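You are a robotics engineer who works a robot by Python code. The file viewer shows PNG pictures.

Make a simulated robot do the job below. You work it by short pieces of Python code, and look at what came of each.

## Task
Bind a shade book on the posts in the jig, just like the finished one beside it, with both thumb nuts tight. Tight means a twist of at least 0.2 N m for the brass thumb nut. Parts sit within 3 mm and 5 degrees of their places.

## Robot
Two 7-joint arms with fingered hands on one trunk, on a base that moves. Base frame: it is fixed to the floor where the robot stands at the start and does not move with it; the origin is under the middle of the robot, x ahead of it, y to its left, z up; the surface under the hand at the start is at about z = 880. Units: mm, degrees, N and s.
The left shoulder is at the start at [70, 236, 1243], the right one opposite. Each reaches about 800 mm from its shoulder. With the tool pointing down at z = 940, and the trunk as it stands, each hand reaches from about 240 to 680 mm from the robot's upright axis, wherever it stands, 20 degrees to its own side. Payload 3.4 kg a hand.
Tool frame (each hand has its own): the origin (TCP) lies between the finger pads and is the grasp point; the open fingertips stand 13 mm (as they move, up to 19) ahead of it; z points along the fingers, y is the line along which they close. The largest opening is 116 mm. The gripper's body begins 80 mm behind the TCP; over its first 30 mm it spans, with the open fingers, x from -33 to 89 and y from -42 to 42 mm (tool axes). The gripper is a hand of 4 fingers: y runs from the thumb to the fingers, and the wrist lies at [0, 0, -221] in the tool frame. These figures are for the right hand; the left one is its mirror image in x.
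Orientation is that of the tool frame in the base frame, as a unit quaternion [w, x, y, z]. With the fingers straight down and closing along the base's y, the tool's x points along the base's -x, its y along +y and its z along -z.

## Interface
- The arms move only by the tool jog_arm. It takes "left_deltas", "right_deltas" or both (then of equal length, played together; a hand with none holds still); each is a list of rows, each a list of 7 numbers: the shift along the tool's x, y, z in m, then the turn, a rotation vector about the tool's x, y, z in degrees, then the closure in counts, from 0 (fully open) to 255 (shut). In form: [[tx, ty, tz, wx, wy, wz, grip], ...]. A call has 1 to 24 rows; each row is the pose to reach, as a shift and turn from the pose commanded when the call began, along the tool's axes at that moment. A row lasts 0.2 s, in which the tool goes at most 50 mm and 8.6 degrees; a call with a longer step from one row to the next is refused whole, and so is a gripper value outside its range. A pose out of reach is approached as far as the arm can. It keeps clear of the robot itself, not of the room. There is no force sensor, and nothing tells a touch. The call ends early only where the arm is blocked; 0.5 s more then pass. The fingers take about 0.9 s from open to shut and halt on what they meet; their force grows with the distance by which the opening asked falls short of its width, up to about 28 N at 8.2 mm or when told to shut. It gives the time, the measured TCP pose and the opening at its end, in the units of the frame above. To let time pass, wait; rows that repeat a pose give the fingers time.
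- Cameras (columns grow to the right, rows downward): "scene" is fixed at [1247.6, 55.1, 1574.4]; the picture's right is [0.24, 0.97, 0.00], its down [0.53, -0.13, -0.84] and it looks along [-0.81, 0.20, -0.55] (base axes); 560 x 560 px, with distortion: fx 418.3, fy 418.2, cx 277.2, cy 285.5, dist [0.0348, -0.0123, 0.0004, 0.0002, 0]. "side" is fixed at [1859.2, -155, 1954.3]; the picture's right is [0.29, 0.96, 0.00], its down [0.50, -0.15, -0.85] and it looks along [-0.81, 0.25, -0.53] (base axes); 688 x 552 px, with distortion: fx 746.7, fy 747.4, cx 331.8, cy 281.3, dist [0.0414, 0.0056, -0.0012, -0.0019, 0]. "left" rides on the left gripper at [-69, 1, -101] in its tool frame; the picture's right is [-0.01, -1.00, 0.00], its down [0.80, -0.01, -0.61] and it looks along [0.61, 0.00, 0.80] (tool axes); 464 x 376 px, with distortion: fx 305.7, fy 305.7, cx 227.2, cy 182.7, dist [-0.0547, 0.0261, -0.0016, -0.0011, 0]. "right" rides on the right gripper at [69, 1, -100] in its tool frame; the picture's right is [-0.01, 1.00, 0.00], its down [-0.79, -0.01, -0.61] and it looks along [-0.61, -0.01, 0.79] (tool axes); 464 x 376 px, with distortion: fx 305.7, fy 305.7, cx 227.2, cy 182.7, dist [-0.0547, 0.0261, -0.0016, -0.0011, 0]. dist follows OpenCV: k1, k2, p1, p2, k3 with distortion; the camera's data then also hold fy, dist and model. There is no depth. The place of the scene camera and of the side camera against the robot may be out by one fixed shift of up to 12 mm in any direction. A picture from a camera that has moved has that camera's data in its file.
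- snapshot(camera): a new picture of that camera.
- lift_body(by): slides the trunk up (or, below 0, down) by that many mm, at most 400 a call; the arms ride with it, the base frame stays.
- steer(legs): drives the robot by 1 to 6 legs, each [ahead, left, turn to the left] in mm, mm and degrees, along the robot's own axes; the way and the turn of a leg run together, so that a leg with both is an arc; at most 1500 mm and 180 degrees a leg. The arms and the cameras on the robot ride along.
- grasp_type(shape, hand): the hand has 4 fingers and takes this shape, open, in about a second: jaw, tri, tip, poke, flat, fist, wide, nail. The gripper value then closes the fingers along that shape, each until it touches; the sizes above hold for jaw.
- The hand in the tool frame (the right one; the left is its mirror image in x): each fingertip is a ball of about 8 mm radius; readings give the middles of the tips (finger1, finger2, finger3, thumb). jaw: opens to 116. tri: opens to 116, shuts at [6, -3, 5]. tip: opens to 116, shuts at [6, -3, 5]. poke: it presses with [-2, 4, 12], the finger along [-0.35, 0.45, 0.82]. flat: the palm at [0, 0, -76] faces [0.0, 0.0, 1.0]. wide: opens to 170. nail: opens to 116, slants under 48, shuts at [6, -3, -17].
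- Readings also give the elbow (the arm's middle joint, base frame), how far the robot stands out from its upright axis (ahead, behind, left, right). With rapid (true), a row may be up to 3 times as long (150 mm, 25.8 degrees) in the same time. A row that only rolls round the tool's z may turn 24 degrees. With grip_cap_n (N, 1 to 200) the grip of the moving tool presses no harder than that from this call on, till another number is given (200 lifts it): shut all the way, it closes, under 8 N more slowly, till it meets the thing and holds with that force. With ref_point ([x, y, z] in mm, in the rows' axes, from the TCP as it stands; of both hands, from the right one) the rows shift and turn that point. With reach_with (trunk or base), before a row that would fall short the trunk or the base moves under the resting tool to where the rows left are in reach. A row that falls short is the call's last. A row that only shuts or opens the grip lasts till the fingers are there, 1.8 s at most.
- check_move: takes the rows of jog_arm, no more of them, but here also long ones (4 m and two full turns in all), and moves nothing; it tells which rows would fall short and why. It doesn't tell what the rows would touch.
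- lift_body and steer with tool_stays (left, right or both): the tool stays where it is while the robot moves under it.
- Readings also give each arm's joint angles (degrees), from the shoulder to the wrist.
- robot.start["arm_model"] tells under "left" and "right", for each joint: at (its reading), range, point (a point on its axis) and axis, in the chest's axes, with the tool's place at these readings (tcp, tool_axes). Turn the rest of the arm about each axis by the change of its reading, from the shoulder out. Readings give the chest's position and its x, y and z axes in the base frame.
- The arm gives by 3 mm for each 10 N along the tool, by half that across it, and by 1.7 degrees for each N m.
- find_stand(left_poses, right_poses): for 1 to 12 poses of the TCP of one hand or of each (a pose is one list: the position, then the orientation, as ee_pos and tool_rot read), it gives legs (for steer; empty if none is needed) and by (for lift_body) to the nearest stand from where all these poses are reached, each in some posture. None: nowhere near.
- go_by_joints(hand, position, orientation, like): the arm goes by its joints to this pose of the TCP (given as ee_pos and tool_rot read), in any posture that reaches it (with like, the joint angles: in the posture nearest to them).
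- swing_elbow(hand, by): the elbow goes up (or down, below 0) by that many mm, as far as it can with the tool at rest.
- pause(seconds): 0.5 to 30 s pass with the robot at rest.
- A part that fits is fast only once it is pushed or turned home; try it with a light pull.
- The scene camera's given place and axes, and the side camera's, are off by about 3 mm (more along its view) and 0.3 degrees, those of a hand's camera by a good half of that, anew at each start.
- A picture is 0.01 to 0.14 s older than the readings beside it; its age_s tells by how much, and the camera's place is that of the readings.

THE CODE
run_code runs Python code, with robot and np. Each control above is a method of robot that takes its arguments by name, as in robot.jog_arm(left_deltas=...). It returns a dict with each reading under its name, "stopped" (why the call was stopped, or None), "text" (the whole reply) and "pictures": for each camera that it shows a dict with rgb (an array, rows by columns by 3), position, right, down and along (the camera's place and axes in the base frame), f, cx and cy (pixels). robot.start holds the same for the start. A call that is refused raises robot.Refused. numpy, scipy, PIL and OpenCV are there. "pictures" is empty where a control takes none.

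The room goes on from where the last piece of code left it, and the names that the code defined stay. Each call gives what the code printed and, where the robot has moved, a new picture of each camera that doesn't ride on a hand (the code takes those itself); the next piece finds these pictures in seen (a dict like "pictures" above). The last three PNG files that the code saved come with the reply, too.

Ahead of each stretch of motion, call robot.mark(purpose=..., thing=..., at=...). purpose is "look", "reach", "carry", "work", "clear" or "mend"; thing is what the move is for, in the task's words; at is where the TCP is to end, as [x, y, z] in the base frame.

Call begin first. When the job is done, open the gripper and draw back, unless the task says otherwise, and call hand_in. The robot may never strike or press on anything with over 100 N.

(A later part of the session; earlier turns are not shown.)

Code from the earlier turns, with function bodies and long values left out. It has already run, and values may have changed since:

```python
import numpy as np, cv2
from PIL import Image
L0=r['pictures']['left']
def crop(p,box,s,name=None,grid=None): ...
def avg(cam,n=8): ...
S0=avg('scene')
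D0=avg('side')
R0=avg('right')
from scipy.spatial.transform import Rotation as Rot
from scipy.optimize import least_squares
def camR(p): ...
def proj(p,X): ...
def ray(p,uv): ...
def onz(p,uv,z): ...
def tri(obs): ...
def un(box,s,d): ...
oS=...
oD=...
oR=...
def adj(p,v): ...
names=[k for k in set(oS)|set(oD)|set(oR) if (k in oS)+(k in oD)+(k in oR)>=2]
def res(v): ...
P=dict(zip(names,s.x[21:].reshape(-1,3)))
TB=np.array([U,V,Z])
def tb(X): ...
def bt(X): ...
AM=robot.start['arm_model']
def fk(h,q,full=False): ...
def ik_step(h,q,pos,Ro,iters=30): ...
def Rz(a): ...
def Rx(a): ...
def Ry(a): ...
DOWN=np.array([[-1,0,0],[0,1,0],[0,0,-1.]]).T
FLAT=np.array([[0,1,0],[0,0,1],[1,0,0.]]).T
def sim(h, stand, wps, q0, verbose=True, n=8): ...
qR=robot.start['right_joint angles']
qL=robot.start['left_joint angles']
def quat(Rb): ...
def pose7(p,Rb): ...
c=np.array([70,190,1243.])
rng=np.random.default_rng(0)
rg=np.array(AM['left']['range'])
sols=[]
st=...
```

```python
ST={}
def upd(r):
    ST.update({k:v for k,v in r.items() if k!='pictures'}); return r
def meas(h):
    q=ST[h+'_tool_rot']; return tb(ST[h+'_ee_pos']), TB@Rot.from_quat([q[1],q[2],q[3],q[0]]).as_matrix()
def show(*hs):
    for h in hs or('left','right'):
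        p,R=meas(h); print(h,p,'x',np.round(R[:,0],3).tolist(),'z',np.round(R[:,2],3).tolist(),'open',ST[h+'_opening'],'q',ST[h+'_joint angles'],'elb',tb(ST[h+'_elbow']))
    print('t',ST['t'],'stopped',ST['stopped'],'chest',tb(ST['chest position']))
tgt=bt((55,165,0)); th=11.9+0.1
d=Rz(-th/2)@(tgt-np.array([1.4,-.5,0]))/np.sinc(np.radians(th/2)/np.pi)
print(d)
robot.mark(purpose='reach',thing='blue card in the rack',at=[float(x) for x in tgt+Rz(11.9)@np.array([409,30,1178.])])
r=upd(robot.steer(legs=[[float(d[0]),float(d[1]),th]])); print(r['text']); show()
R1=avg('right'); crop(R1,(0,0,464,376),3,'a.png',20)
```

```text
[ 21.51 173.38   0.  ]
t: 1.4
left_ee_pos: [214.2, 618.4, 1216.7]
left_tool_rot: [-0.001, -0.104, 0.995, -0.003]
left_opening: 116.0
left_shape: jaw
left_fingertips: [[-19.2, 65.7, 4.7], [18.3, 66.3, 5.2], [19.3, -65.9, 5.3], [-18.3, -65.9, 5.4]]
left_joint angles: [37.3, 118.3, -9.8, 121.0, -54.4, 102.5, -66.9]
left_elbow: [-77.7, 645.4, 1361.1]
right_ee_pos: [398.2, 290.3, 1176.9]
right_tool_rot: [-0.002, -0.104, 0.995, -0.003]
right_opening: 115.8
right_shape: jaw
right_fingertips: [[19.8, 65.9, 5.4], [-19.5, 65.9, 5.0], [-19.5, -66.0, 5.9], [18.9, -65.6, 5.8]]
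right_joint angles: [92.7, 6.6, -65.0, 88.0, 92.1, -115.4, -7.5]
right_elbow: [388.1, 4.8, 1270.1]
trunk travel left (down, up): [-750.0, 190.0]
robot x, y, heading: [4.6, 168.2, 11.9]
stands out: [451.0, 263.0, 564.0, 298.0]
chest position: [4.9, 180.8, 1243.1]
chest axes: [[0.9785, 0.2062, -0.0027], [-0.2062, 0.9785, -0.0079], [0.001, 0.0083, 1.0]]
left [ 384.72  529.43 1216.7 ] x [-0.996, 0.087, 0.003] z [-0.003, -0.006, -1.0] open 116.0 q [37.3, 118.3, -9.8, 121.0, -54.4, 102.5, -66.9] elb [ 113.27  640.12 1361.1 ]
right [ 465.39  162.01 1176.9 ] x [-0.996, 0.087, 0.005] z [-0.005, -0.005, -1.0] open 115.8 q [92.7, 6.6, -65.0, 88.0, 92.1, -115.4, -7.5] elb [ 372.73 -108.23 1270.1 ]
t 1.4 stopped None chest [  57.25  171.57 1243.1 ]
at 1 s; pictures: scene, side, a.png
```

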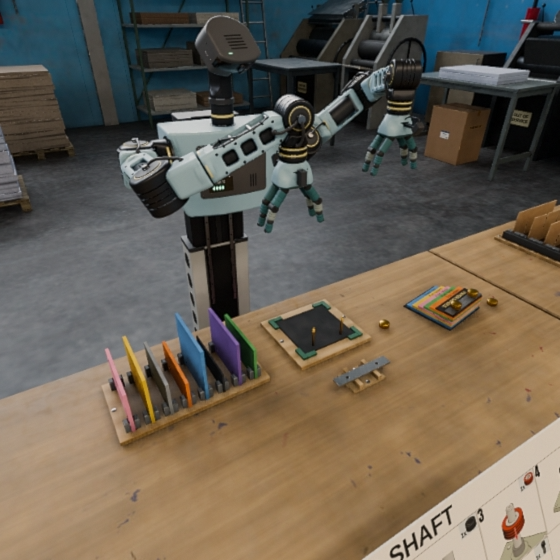

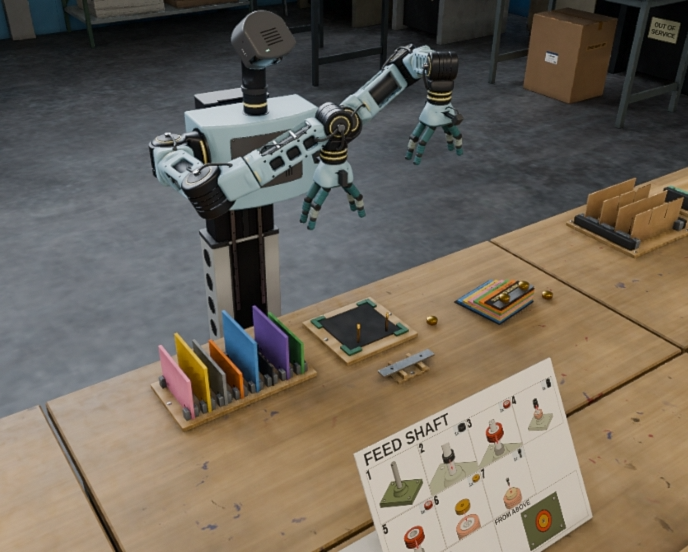

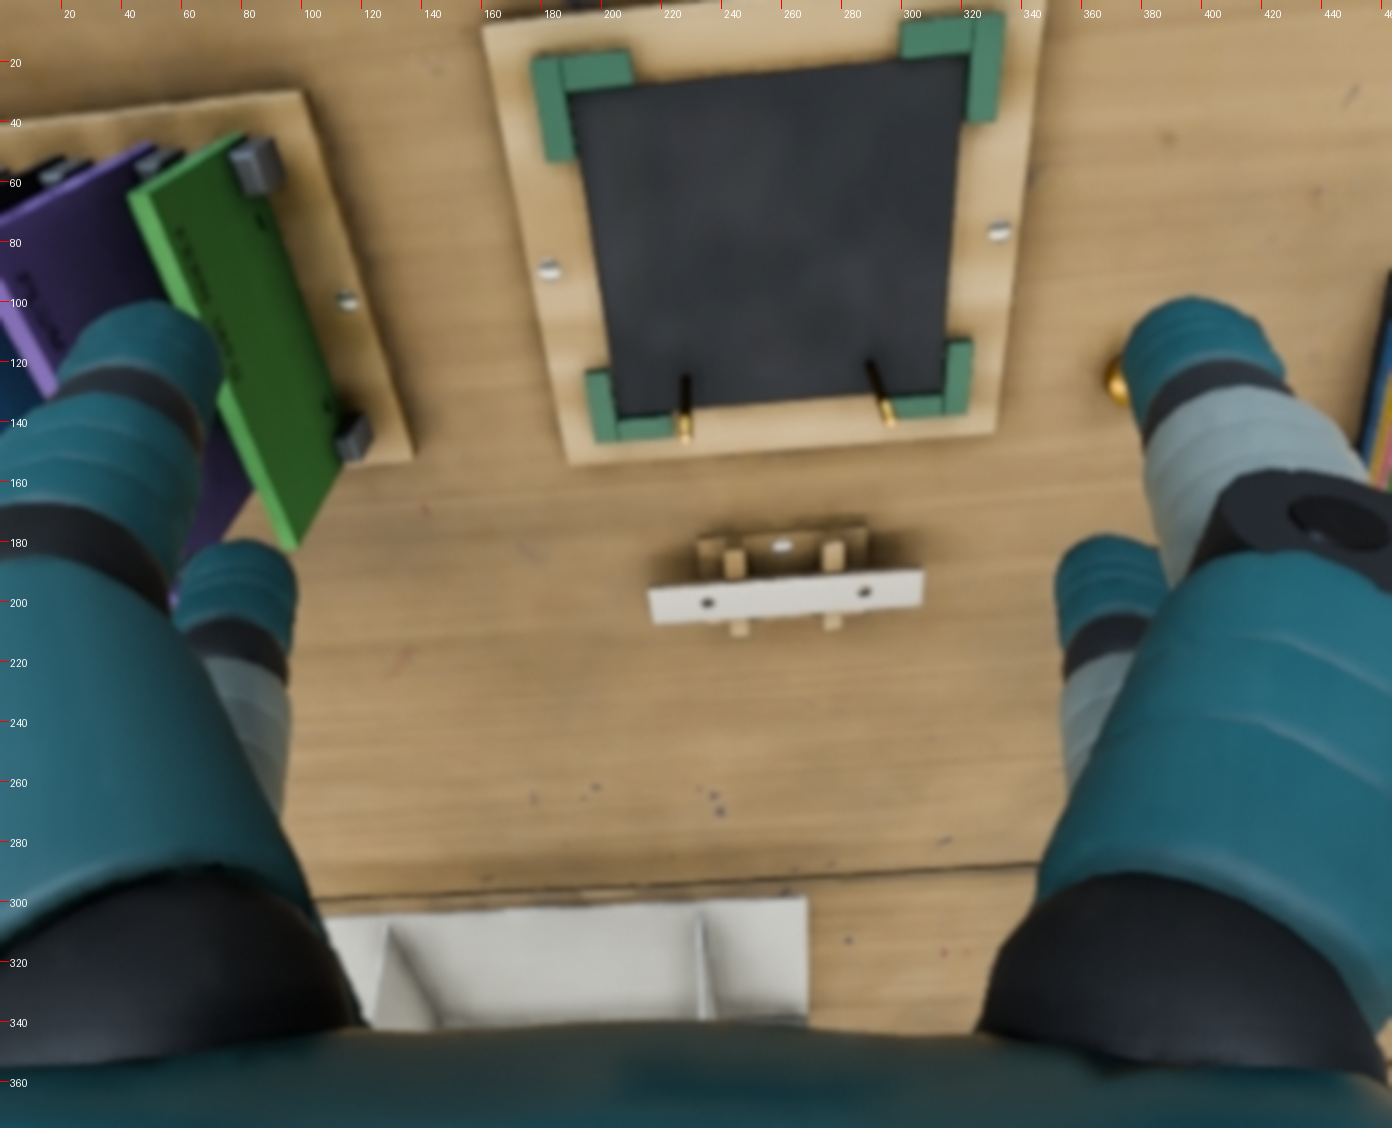

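```python
print({k:v for k,v in R1.items() if k!='rgb'}); print(tb(R1['position']))
r=robot.snapshot(camera='right'); print(r['text'], r['taken']); R1=avg('right'); print(tb(R1['position']),tb(R1['along']))
crop(R1,(180,105,340,220),9,'a.png',5)
crop(R1,(30,20,150,190),7,'b.png',5)
```

```text
{'position': array([ 332.5,  276.9, 1278.4]), 'right': array([-0.2 ,  0.98, -0.01]), 'down': array([0.78, 0.16, 0.6 ]), 'along': array([ 0.59,  0.11, -0.8 ]), 'f': 305.7, 'cx': 227.2, 'cy': 182.7, 'fy': 305.7, 'dist': array([-0.05,  0.03, -0.  , -0.  ,  0.  ]), 'model': 'radial', 'age_s': 0.041}
[ 398.64  168.28 1278.4 ]
taken 
[ 398.64  168.28 1278.4 ] [ 0.6  -0.06 -0.8 ]
at 1 s; pictures: a.png, b.png
```

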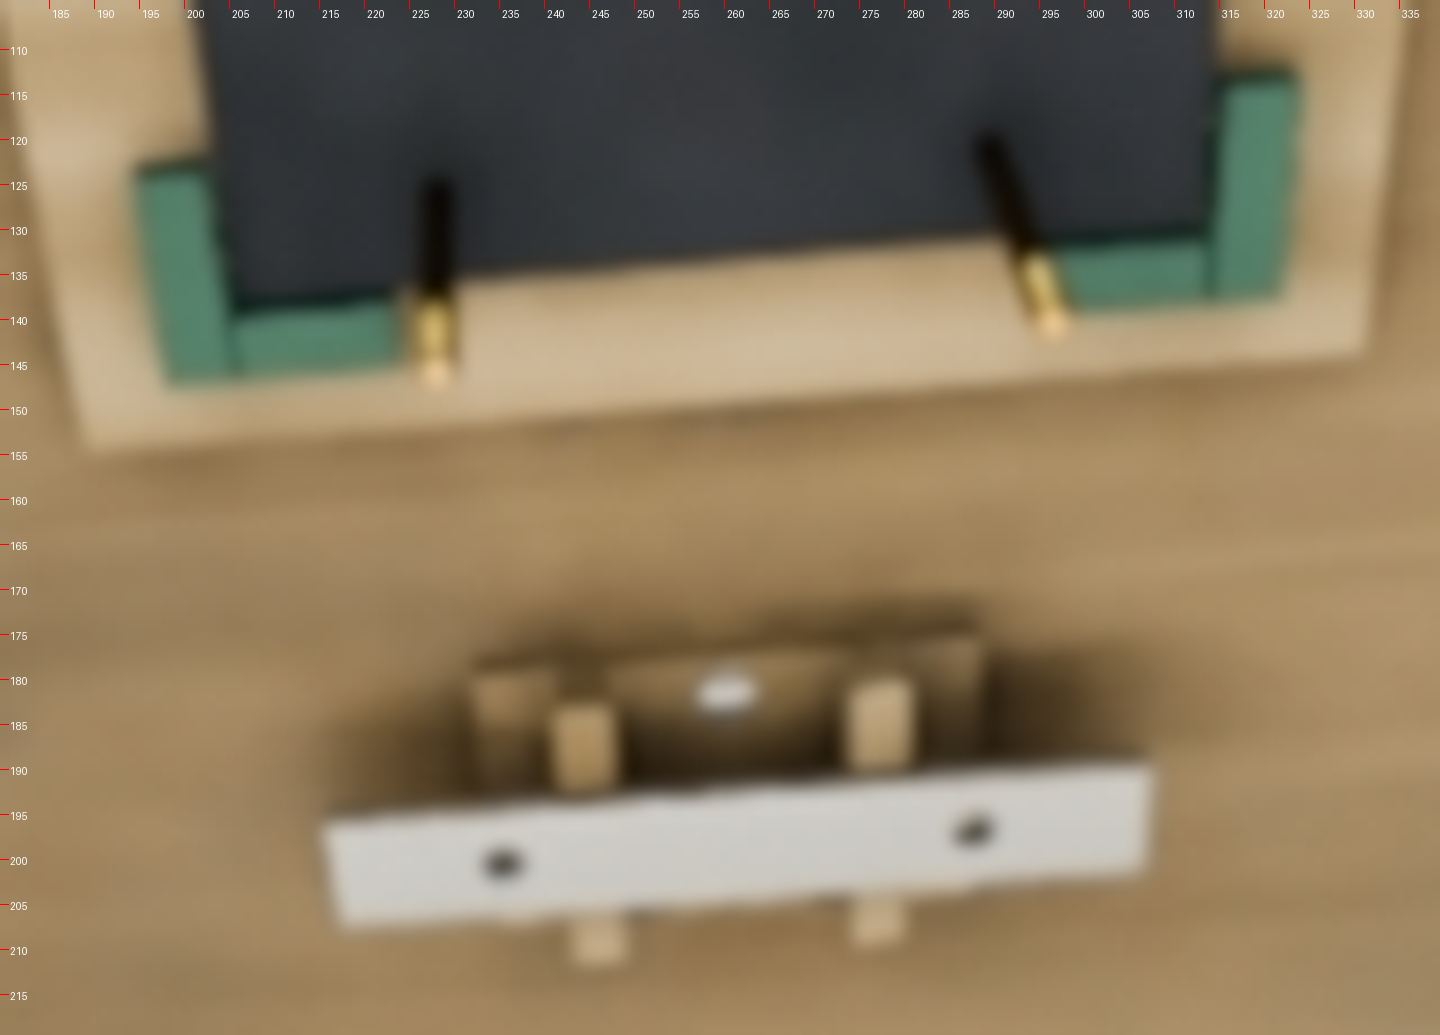

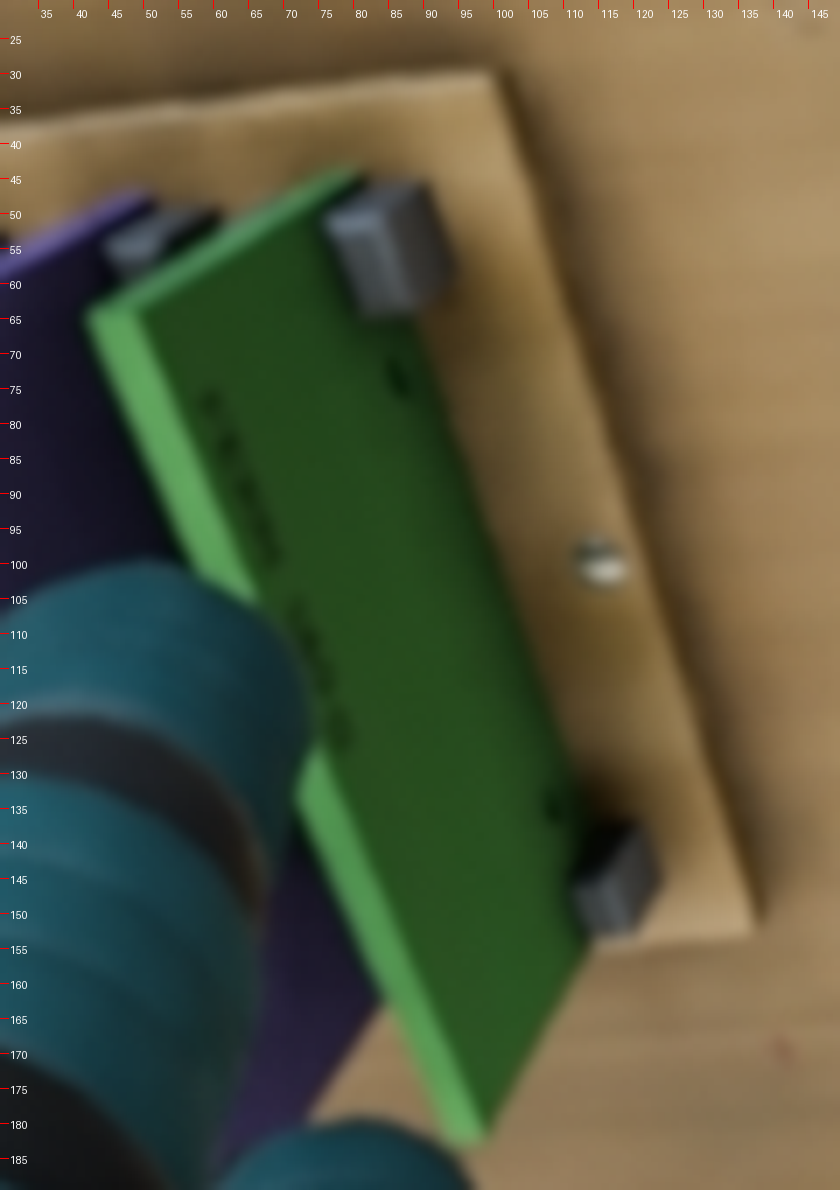

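```python
oR1=un((180,105),9,dict(p1b=(437,192),p1t=(435,372),p2b=(990,148),p2t=(1052,322),j4=(86,451),j3=(1364,352),sh1=(503,864),sh2=(973,831),sc1=(323,824),sc2=(341,929),sc3=(1144,871),sc4=(1154,764)))
oR1.update(un((30,20),7,dict(grnN=(110,315),grnF=(468,1142),rb3=(757,932))))
oR1.update(un((0,0),3,dict(j1=(483,28),js1=(548,270),js2=(999,231))))
for k in oR1: print(k,proj(R1,P[k])[0]-oR1[k])
views=[(S0,oS,.4),(D0,oD,.4),(R0,oR,.5),(R1,oR1,.4)]
X0=np.array([P[k] for k in names])
def res(v):
    sh=v[18:21]
    cs=[adj(S0,v[:6]+np.r_[sh,0,0,0]),adj(D0,v[6:12]+np.r_[sh,0,0,0]),adj(R0,v[12:18]),adj(R1,v[21:27])]; X=v[27:].reshape(-1,3); out=[]
    for c,(_,o,sg) in zip(cs,views):
        idx=[i for i,k in enumerate(names) if k in o]
        out.append(((proj(c,X[idx])-np.array([o[names[i]] for i in idx]))/sg).ravel())
    out+= [v[:3]/3,v[3:6]/.3,v[6:9]/3,v[9:12]/.3,v[12:15]/1.5,v[15:18]/.2,sh/6,v[21:24]/2,v[24:27]/.4]
    return np.concatenate(out)
s=least_squares(res,np.r_[np.zeros(27),X0.ravel()],loss='soft_l1')
print(s.x[:27],s.cost)
P=dict(zip(names,s.x[27:].reshape(-1,3)))
vS=s.x[:6]+np.r_[s.x[18:21],0,0,0]; vD=s.x[6:12]+np.r_[s.x[18:21],0,0,0]; Sa=adj(S0,vS); Da=adj(D0,vD)
for k in names: print(k,tb(P[k]))
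```

```text
p1b [-0.4  -0.94]
p1t [-0.43 -1.24]
p2b [ 0.58 -3.81]
p2t [-9.29 15.79]
j4 [-0.12  1.18]
j3 [ 2.03 -5.26]
sh1 [-1.06  1.51]
sh2 [ 0.49 -1.58]
sc1 [-1.34  2.95]
sc2 [-0.04 -0.88]
sc3 [ 0.28 -1.75]
sc4 [-1.87  2.26]
grnN [-0.37 -0.77]
grnF [-0.39 -1.03]
rb3 [-0.73 -0.51]
j1 [-0.55 -2.29]
js1 [-0.93 -0.99]
js2 [ 1.62 -4.74]
[-4.38 -0.63 -0.26 -0.09  0.06 -0.24  2.17 -0.47 -0.48 -0.01 -0.29 -0.11  0.49  0.43  0.24  0.02 -0.05  0.22 -3.26 -6.23 -3.32 -0.53 -0.26 -0.1  -0.08  0.02
  0.11] 24.69027022745058
bk1 [565.49 470.67 880.49]
bk2 [703.74 496.8  878.99]
blkF [610.03 -94.68 944.25]
blkN [464.43 -92.23 941.71]
blueF [ 610.48 -132.45 1024.1 ]
blueN [ 465.79 -132.31 1024.33]
bn1 [680.41 528.24 936.  ]
bn2 [669.83 605.45 940.07]
grayF [ 609.53 -208.36  976.54]
grayN [ 466.02 -208.46  977.64]
grnF [610.62 -18.91 976.67]
grnN [465.92 -19.04 976.23]
j1 [438.97  86.19 890.8 ]
j2 [447.13 285.85 898.66]
j3 [630.98 294.16 893.03]
j4 [632.23  86.76 891.98]
js1 [532.38  94.18 894.64]
js2 [532.42 285.35 894.93]
nut1 [605.07 361.96 888.9 ]
nut2 [684.69 686.07 889.18]
orF [ 609.5  -170.36  961.23]
orN [ 465.95 -170.52  961.07]
p1b [587.51 148.48 897.91]
p1t [587.25 148.48 952.13]
p2b [587.53 232.14 897.56]
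p2t [588.15 232.5  949.94]
pinkF [ 610.39 -284.23  992.99]
pinkN [ 466.46 -284.07  992.62]
purF [ 609.18  -56.66 1009.28]
purN [ 465.85  -56.29 1007.35]
rb1 [ 454.7  -313.97  891.28]
rb2 [ 623.31 -312.77  892.77]
rb3 [621.06  10.68 893.12]
rs1 [ 536.6  -306.03  894.  ]
sc1 [705.12 117.7  903.89]
sc2 [729.39 117.78 904.35]
sc3 [728.77 262.68 903.9 ]
sc4 [704.61 263.03 903.52]
sh1 [716.83 148.45 904.11]
sh2 [716.55 231.94 904.15]
yelF [ 609.85 -246.13 1009.3 ]
yelN [ 466.07 -246.42 1009.1 ]
at 1 s; pictures: none, as the robot has not moved
```

```python
from scipy.interpolate import PchipInterpolator, BSpline
from scipy.spatial.transform import Slerp
CMD={}; GR={'left':0,'right':0}
def sync(h): CMD[h]=meas(h)
def cnt(w): return float(np.clip(255*(1-w/116.),0,255))
def rotdist(Ra,Rb): return np.degrees(np.linalg.norm(Rot.from_matrix(Ra.T@Rb).as_rotvec()))
def rlerp(Ra,Rb,t): return Ra@Rot.from_rotvec(Rot.from_matrix(Ra.T@Rb).as_rotvec()*t).as_matrix()
def resample(dense,vmax=45,wmax=8.2,ease=True,nmin=1):
    # dense: list of (p,R,g); returns rows at nearly even pace, eased at both ends
    c=np.r_[0,np.cumsum([max(np.linalg.norm(b[0]-a[0])/vmax,rotdist(a[1],b[1])/wmax,1e-6) for a,b in zip(dense,dense[1:])])]
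    L=c[-1]
    for n in range(max(nmin,1),400):
        w=np.ones(n)
        if ease and n>=3: w[0]=.6; w[-1]=.45
        if w.sum()>=L: break
    ss=np.cumsum(w)/w.sum()*L; out=[]
    for s_ in ss:
        i=min(np.searchsorted(c,s_-1e-9),len(c)-1); i=max(i,1); t=(s_-c[i-1])/(c[i]-c[i-1]); a,b=dense[i-1],dense[i]
        out.append((a[0]+(b[0]-a[0])*t,rlerp(a[1],b[1],t),a[2]+(b[2]-a[2])*t))
    return out
def path(h,wps,start=None,smooth=0.35,**kw):
    # wps: (p,R,g) with None = keep; corners are rounded
    p,R=CMD[h] if start is None else start[:2]; g=GR[h] if start is None else start[2]
    K=[(np.array(p,float),R,g)]
    for w in wps:
        K.append((np.array(w[0],float) if w[0] is not None else K[-1][0],w[1] if w[1] is not None else K[-1][1],w[2] if len(w)>2 and w[2] is not None else K[-1][2]))
    def mix(a,b,t): return (a[0]+(b[0]-a[0])*t,rlerp(a[1],b[1],t),a[2]+(b[2]-a[2])*t)
    dense=[K[0]]; cur=K[0]
    for i in range(1,len(K)):
        if i<len(K)-1 and smooth>0:
            a=mix(K[i],K[i-1],smooth); b=mix(K[i],K[i+1],smooth)
            dense+=[mix(cur,a,t) for t in np.linspace(0,1,11)[1:]]
            dense+=[mix(mix(a,K[i],t),mix(K[i],b,t),t) for t in np.linspace(0,1,11)[1:]]; cur=b
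        else:
            dense+=[mix(cur,K[i],t) for t in np.linspace(0,1,21)[1:]]; cur=K[i]
    return resample(dense,**kw)
def torows(h,poses):
    p0,R0_=CMD[h]
    return [[float(x) for x in np.r_[R0_.T@(p-p0)/1000,np.degrees(Rot.from_matrix(R0_.T@R).as_rotvec())]]+[int(round(g))] for p,R,g in poses]
def play(left=None,right=None,**kw):
    ps={h:list(v) for h,v in (('left',left),('right',right)) if v}
    n=max(len(v) for v in ps.values())
    for h in ps: ps[h]+= [ps[h][-1]]*(n-len(ps[h]))
    for i in range(0,n,24):
        a={h+'_deltas':torows(h,v[i:i+24]) for h,v in ps.items()}
        r=upd(robot.jog_arm(**a,**kw))
        for h,v in ps.items():
            l=v[i:i+24][-1]; CMD[h]=(l[0],l[1]); GR[h]=l[2]
        if r['stopped']: print('STOPPED',r['text']); break
    for h in ps:
        p,R=meas(h); print(h,'at',p,'err',p-CMD[h][0],'roterr',np.degrees(Rot.from_matrix(R@CMD[h][1].T).as_rotvec()),'open',ST[h+'_opening'],'q',ST[h+'_joint angles'],'t',ST['t'])
    return r
def check(left=None,right=None):
    a={h+'_deltas':torows(h,v[:24]) for h,v in (('left',left),('right',right)) if v}
    print(robot.check_move(**a)['text'])
def mark(purpose,thing,p): robot.mark(purpose=purpose,thing=thing,at=[float(round(x,1)) for x in bt(p)])
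sync('left'); sync('right')
pr=path('right',[((538,-110,1110),DOWN,cnt(40)),((538,-132.4,1055),DOWN,cnt(26))])
print(len(pr)); check(right=pr)
mark('reach','blue card',(538,-132.4,1055))
r=play(right=pr); print(r['text'])
R2=avg('right'); crop(R2,(0,0,464,376),3,'a.png',20)
```

```text
9
every row is in reach
right fingertips at the last pose, as now bent (base frame): [[516.0, 82.0, 1050.0], [552.0, 93.0, 1050.0], [591.0, -34.0, 1050.0], [554.0, -45.0, 1050.0]]
right at [ 535.2  -137.63 1055.  ] err [-2.8  -5.23  0.  ] roterr [-0.16 -0.32  0.01] open 26.0 q [90.2, 52.4, -84.3, 94.1, 90.3, -95.7, -53.3] t 4.4
t: 4.4
left_ee_pos: [214.8, 613.8, 1218.2]
left_tool_rot: [-0.001, -0.104, 0.995, -0.002]
left_opening: 116.0
left_shape: jaw
left_fingertips: [[-19.2, 65.7, 4.7], [18.3, 66.3, 5.2], [19.3, -65.9, 5.3], [-18.3, -65.9, 5.4]]
left_joint angles: [37.7, 118.2, -10.6, 120.5, -54.7, 102.6, -67.6]
left_elbow: [-77.8, 645.4, 1358.7]
right_ee_pos: [552.1, 23.9, 1055.0]
right_tool_rot: [0.003, -0.147, 0.989, -0.001]
right_opening: 26.0
right_shape: jaw
right_fingertips: [[18.8, 20.4, 5.5], [-18.8, 20.5, 4.9], [-19.2, -20.9, 5.4], [19.1, -20.8, 4.6]]
right_joint angles: [90.2, 52.4, -84.3, 94.1, 90.3, -95.7, -53.3]
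right_elbow: [345.6, -202.3, 1246.7]
right joints allow a turn about the tool's z of: [220.0, -110.0]
trunk travel left (down, up): [-750.0, 190.0]
robot x, y, heading: [4.5, 168.0, 11.9]
stands out: [557.0, 263.0, 554.0, 502.0]
chest position: [6.5, 170.7, 1242.2]
chest axes: [[0.9786, 0.2059, -0.002], [-0.2059, 0.9786, -0.0004], [0.0018, 0.0008, 1.0]]
at 4 s; pictures: scene, side, a.png
```

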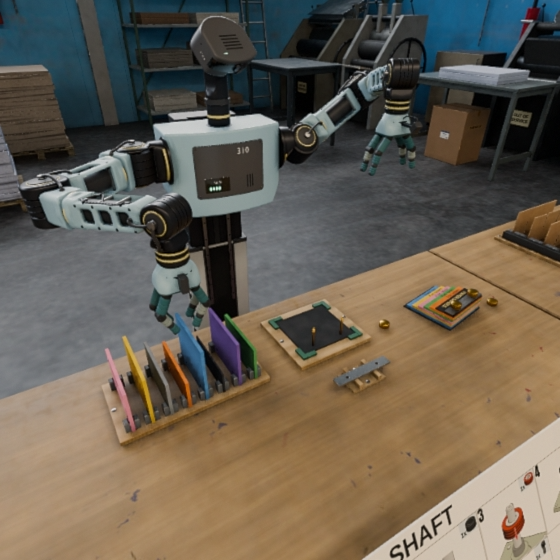

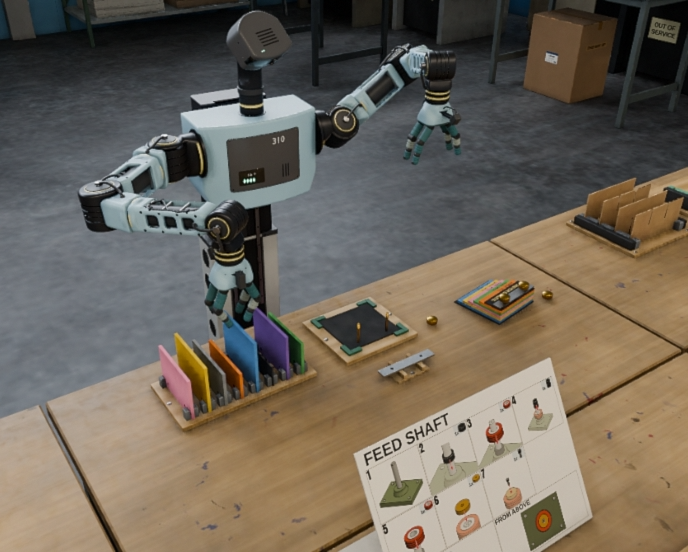

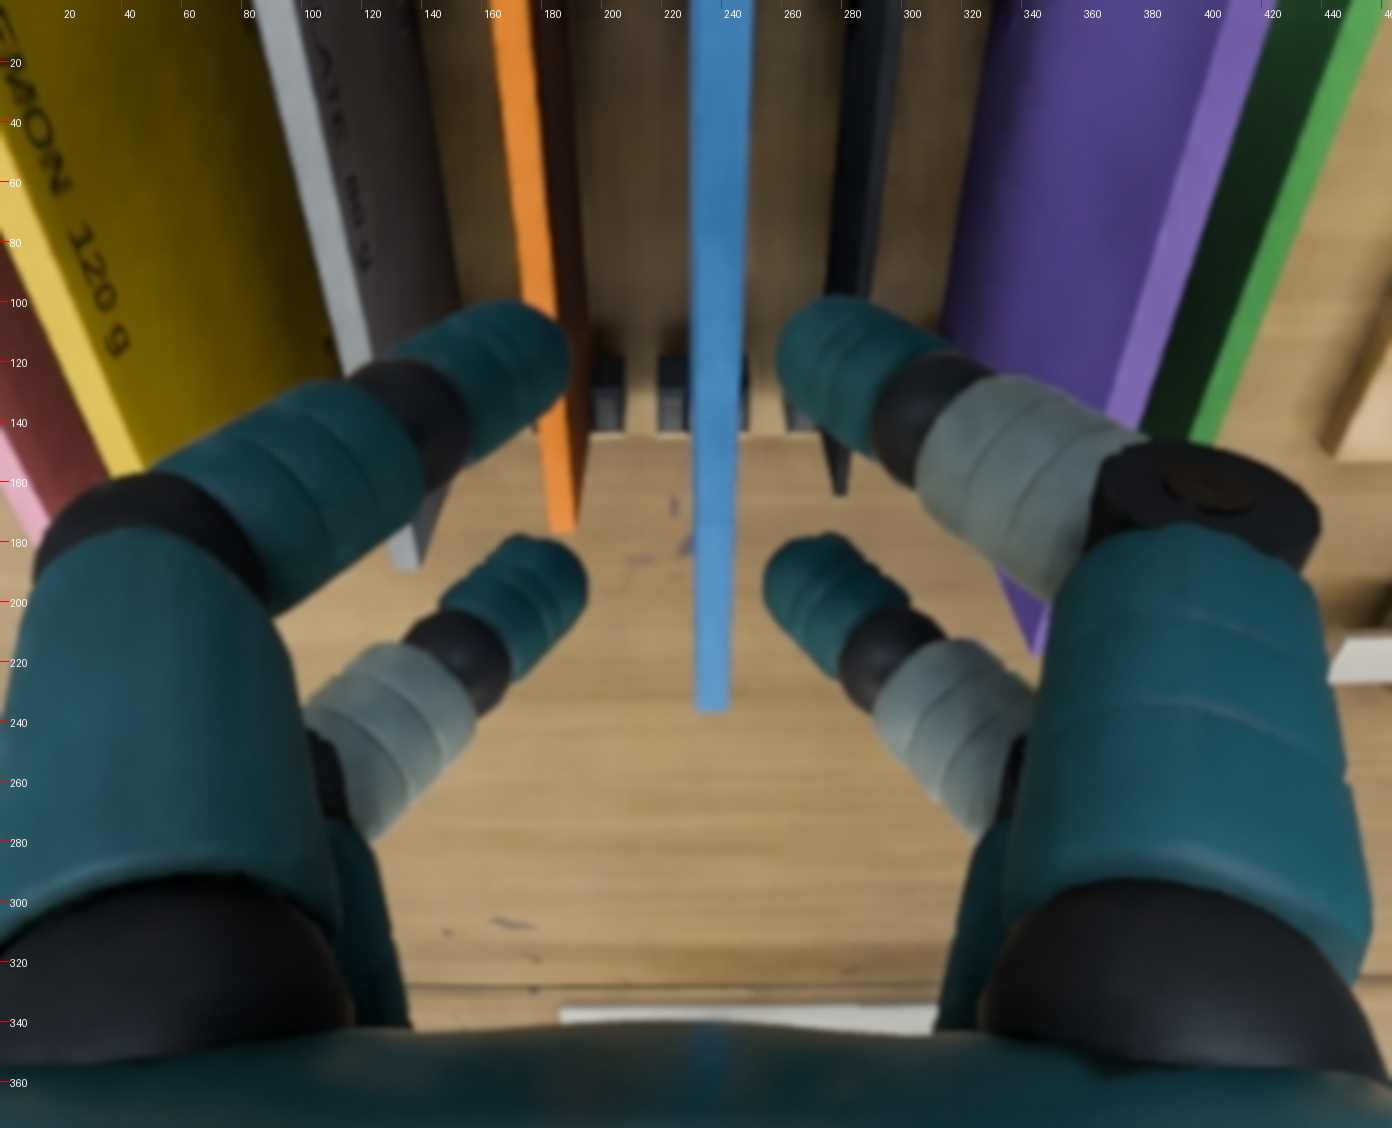

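```python
sync('right')
def toolcam(p,h):
    pos,R=meas(h); q=dict(p); q['position']=R.T@(tb(p['position'])-pos)
    for k in('right','down','along'): q[k]=R.T@tb(p[k])
    return q
TC=toolcam(R2,'right'); print(TC['position'],TC['right'],TC['down'],TC['along'])
def onx(p,uv,x):
    o,d=ray(p,uv); return o+d*(x-o[0])/d[0]
print(proj(TC,ST['right_fingertips']))
for nm,uv,x in [('tipL',(169,119),19),('tipR',(279,117),19),('j3L',(134,141),19),('j3R',(312,139),19),('j2L',(48,188),19),('j2R',(402,182),19),('j2Router',(440,176),19),('j2Louter',(11,192),19),('baseL',(55,345),19),('baseR',(392,345),19),('farL',(179,193),-19),('farR',(270,193),-19),('fj3L',(152,221),-19),('fj3R',(297,220),-19)]:
    print(nm,onx(TC,uv,x))
print(tb(onz(R2,(237,236.5),1024.2)),tb(onz(R2,(240,0),1024.2)), 'thick',np.linalg.norm(onz(R2,(229.5,0),1024.2)-onz(R2,(250.5,0),1024.2)))
print(tb(onz(R2,(187,177),961)),tb(onz(R2,(170,0),961)),tb(onz(R2,(280,164),944)),tb(onz(R2,(297,0),944)))
S1=avg('scene'); D1=avg('side')
a=crop(S1,(130,220,250,350),7); b=crop(D1,(180,210,300,340),7)
Image.fromarray(np.hstack([np.array(a),np.array(b)])).save('a.png')
```

```text
[  67.99    0.07 -101.29] [-0.01  1.   -0.  ] [-0.8  -0.01 -0.61] [-0.61 -0.    0.8 ]
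[[282.2  114.51]
 [274.27 192.97]
 [182.28 193.56]
 [172.42 115.58]]
tipL [ 19.   -21.68   1.91]
tipR [19.   18.82  2.92]
j3L [ 19.   -30.68 -14.18]
j3R [ 19.    27.36 -13.69]
j2L [ 19.   -47.68 -38.79]
j2R [ 19.    46.49 -37.19]
j2Router [ 19.    58.43 -34.61]
j2Louter [ 19.   -56.84 -40.43]
baseL [ 19.   -27.64 -79.25]
baseR [ 19.    25.66 -79.49]
farL [-19.   -22.39   5.56]
farR [-19.    18.62   5.15]
fj3L [-19.   -31.15 -12.35]
fj3R [-19.    27.67 -12.28]
[ 610.93 -132.61 1024.2 ] [ 481.41 -132.9  1024.2 ] thick 7.90317533647923
[ 610.83 -170.89  961.  ] [ 488.14 -169.79  961.  ] [610.35 -94.82 944.  ] [490.47 -95.66 944.  ]
at 4 s; pictures: a.png
```

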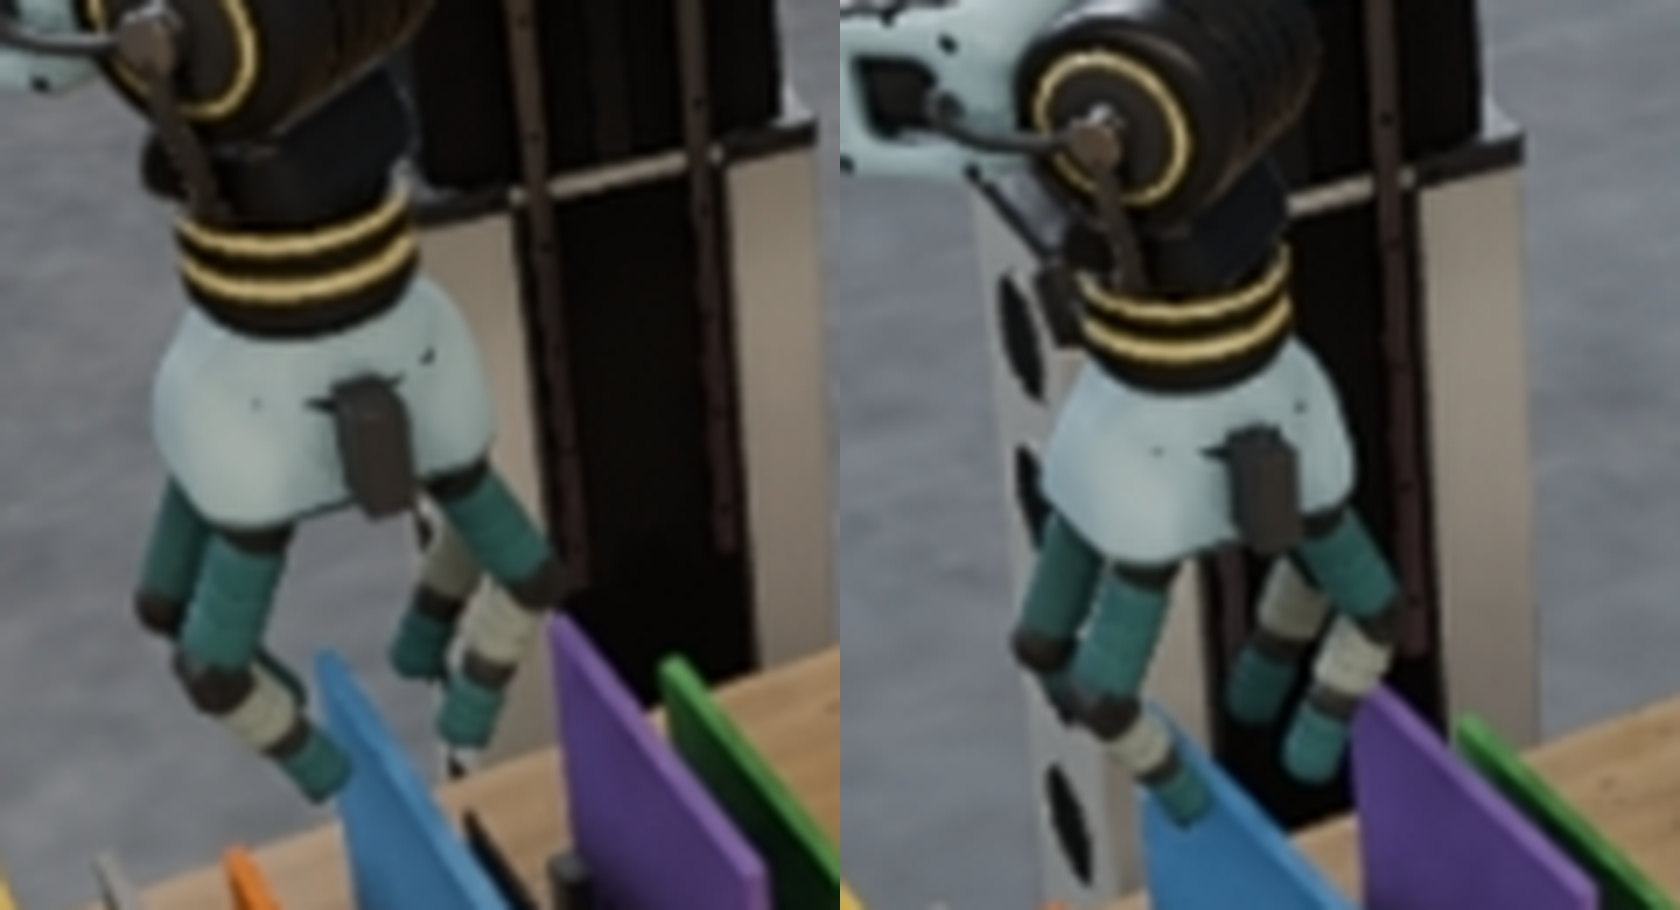

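```python
def mount(h,pic,rd):
    q=rd[h+'_tool_rot']; R=Rot.from_quat([q[1],q[2],q[3],q[0]]).as_matrix()
    return R.T@(pic['position']-np.array(rd[h+'_ee_pos'])), camR(pic)@R
MT={'right':mount('right',R0,robot.start),'left':mount('left',L0,robot.start)}
print(MT)
def tcp_from(h,pic):
    t,M=MT[h]; R=camR(pic).T@M
    return tb(pic['position']-R@t), TB@R
def settled(h):
    return tcp_from(h,robot.snapshot(camera=h)['pictures'][h])
def sync(h): CMD[h]=settled(h)
p,R=settled('right'); print(p,R,meas('right')[0])
sync('right')
pr=path('right',[((538,-132,1036),DOWN),((538,-132,1014),DOWN)],vmax=16)
mark('reach','blue card',(538,-132,1014))
pr+= [(pr[-1][0],pr[-1][1],255)]
r=play(right=pr); print(ST['right_fingertips'],settled('right')[0])
R3=avg('right'); crop(R3,(0,0,464,376),3,'a.png',20)
```

```text
{'right': (array([ 69.4 ,   0.56, -99.76]), array([[-0.01,  1.  ,  0.  ],
       [-0.79, -0.01, -0.61],
       [-0.61, -0.  ,  0.79]])), 'left': (array([-67.4 ,   0.37, -99.84]), array([[-0.01, -1.  ,  0.  ],
       [ 0.8 , -0.01, -0.61],
       [ 0.61, -0.  ,  0.8 ]]))}
[ 536.36 -138.11 1056.36] [[-1.  0.  0.]
 [ 0.  1. -0.]
 [-0. -0. -1.]] [ 535.2  -137.63 1055.  ]
right at [ 539.67 -130.83 1011.5 ] err [ 1.67  1.17 -2.5 ] roterr [ 0.57 -0.08  0.01] open 3.9 q [85.6, 51.8, -85.5, 93.8, 87.7, -90.7, -53.2] t 7.0
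[[19.0, 8.0, 4.1], [-19.2, 8.1, 3.7], [-19.1, -8.0, 3.8], [19.1, -8.5, 3.1]] [ 537.94 -131.67 1014.16]
at 7 s; pictures: scene, side, a.png
```

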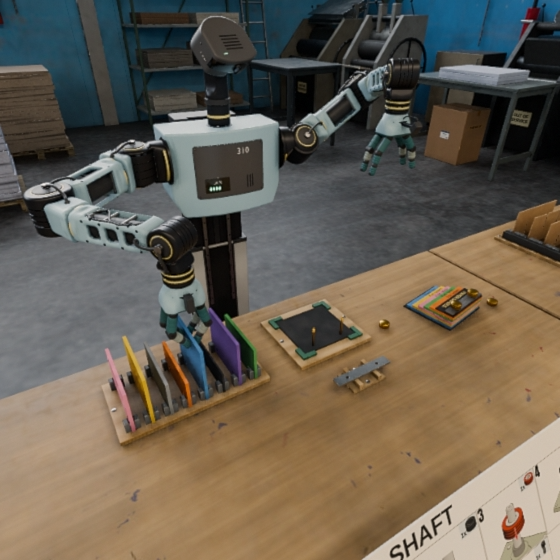

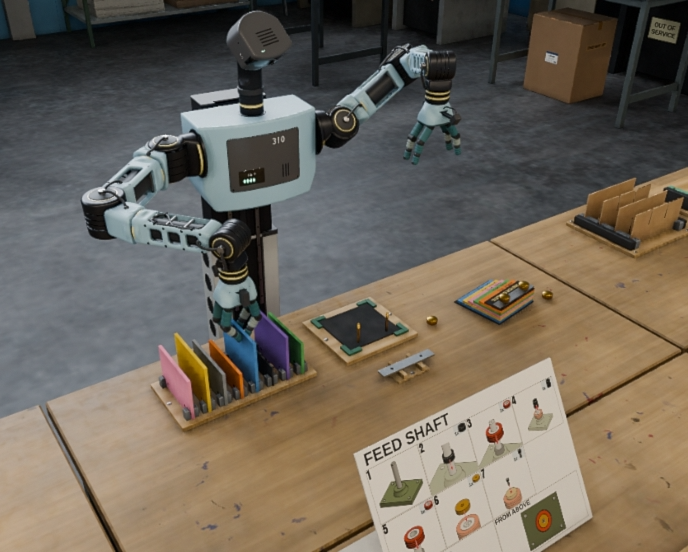

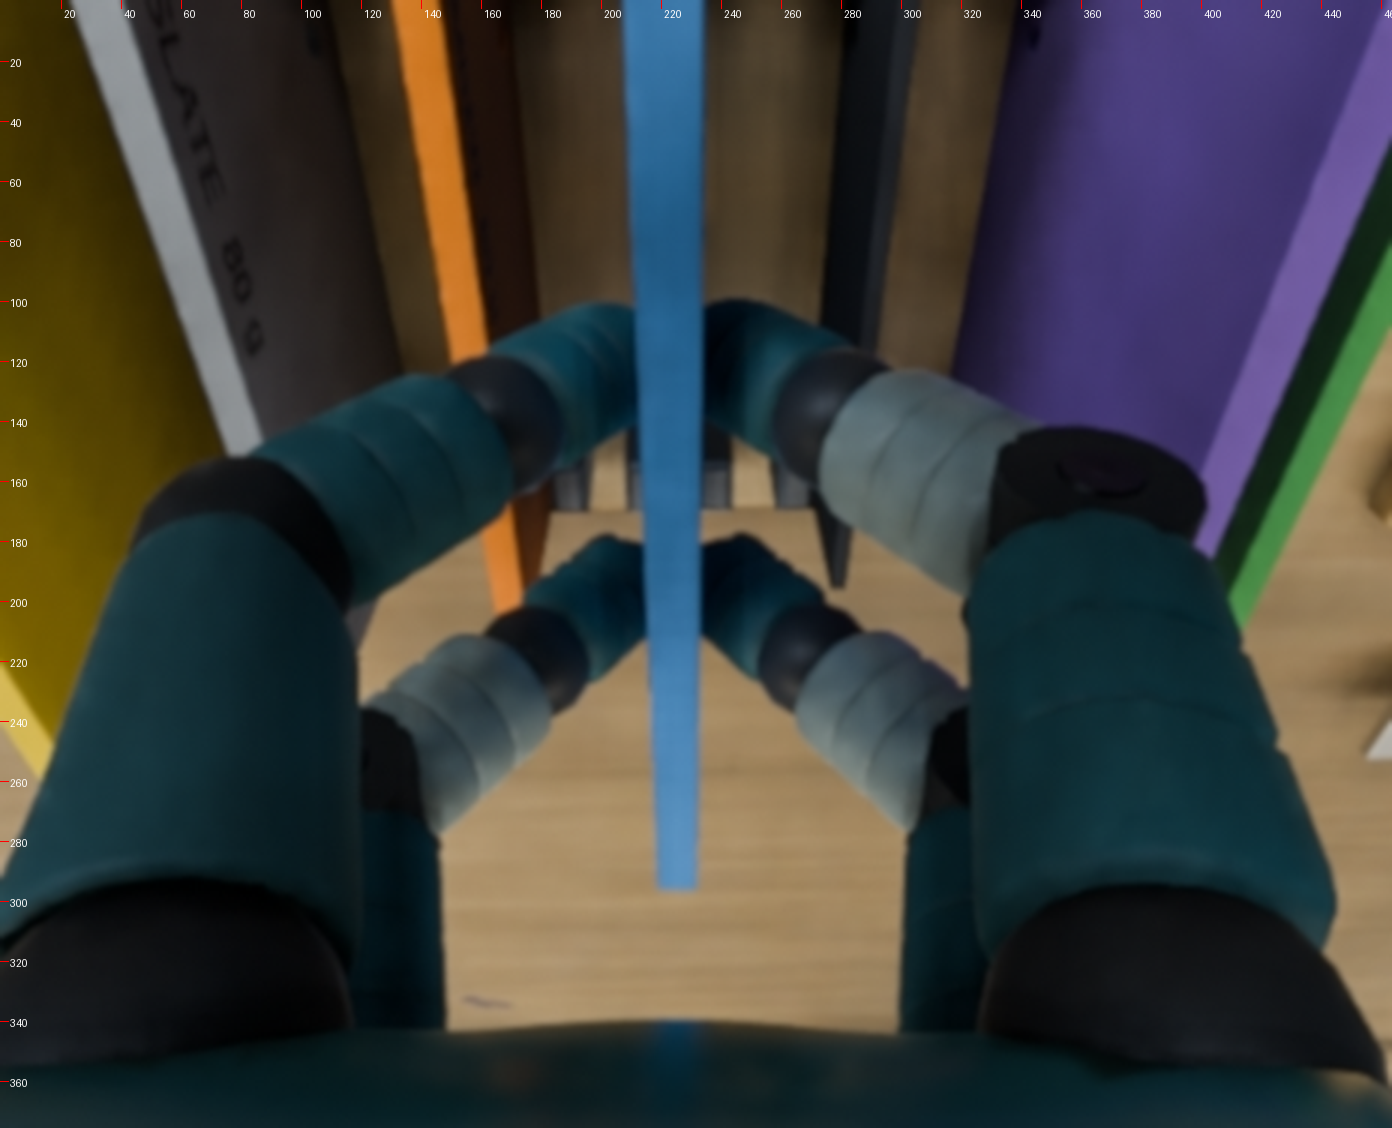

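```python
def chest():
    return tb(ST['chest position']), TB@np.array(ST['chest axes']).T
c,Rc=chest(); print(c,Rc)
q1,ep,er=ik_step('left',[102,21,-101,78,-78,86,-30],Rc.T@(np.array([590,190,1055.])-c),Rc.T@DOWN,100); print(q1,ep,er)
q0=np.array(ST['left_joint angles'])
for t in np.linspace(0,1,11):
    p,R,pts,_=fk('left',q0+(q1-q0)*t,True); print(round(t,1),Rc@p+c,(Rc@R)[:,2],'elb',Rc@pts[3]+c)
```

```text
[  56.13  161.35 1242.2 ] [[ 1.    0.09  0.  ]
 [-0.09  1.    0.  ]
 [-0.   -0.    1.  ]]
[ 101.84   20.67 -101.16   76.28  -77.56   85.95  -30.88] 0.0005237869303518245 0.0005741820715946071
0.0 [ 381.68  521.62 1219.23] [-0. -0. -1.] elb [ 111.48  635.9  1358.62]
0.1 [ 409.69  518.14 1196.31] [ 0.02 -0.18 -0.98] elb [ 132.46  653.14 1317.19]
0.2 [ 440.18  502.61 1171.47] [ 0.02 -0.32 -0.95] elb [ 162.28  660.54 1279.88]
0.3 [ 471.03  474.52 1147.2 ] [-0.01 -0.42 -0.91] elb [ 198.92  658.05 1249.5 ]
0.4 [ 499.55  435.31 1125.32] [-0.05 -0.48 -0.88] elb [ 239.7   646.06 1228.14]
0.5 [ 523.34  388.26 1106.59] [-0.11 -0.5  -0.86] elb [ 281.59  625.35 1216.97]
0.6 [ 541.21  337.89 1090.74] [-0.15 -0.47 -0.87] elb [ 321.44  597.02 1216.22]
0.7 [ 553.82  289.19 1077.1 ] [-0.18 -0.4  -0.9 ] elb [ 356.33  562.41 1225.14]
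0.8 [ 563.68  246.62 1065.48] [-0.17 -0.29 -0.94] elb [ 383.82  522.99 1242.2 ]
0.9 [ 574.52  213.24 1057.1 ] [-0.11 -0.15 -0.98] elb [ 402.13  480.3  1265.22]
1.0 [ 590.03  190.01 1055.01] [-0.  0. -1.] elb [ 410.27  435.84 1291.65]
at 7 s; pictures: none, as the robot has not moved
```

```python
HOV=np.array([590,190,1055.])
mark('look','posts in the jig',HOV)
r=upd(robot.go_by_joints(hand='left',position=[float(x) for x in bt(HOV)],orientation=quat(DOWN),like=[float(x) for x in q1])); show()
sync('left'); print(CMD['left'], settled('right')[0])
L1=avg('left',12); crop(L1,(0,0,464,376),3,'a.png',20); crop(L1,(140,30,320,120),8,'b.png',5)
```

```text
left [ 589.73  189.76 1055.6 ] x [-1.0, -0.0, 0.006] z [-0.006, 0.001, -1.0] open 116.0 q [101.2, 21.0, -99.8, 77.1, -78.4, 86.8, -30.1] elb [ 410.05  440.1  1289.  ]
right [ 538.38 -132.32 1012.7 ] x [-1.0, -0.0, 0.001] z [-0.001, 0.01, -1.0] open 3.7 q [85.6, 52.1, -85.5, 94.2, 87.7, -90.7, -53.1] elb [ 275.39 -293.43 1232.9 ]
t 10.5 stopped None chest [  57.71  160.03 1242.7 ]
(array([ 589.93,  190.85, 1054.62]), array([[-1., -0., -0.],
       [-0.,  1., -0.],
       [ 0., -0., -1.]])) [ 539.04 -133.24 1013.33]
at 11 s; pictures: scene, side, a.png, b.png
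```

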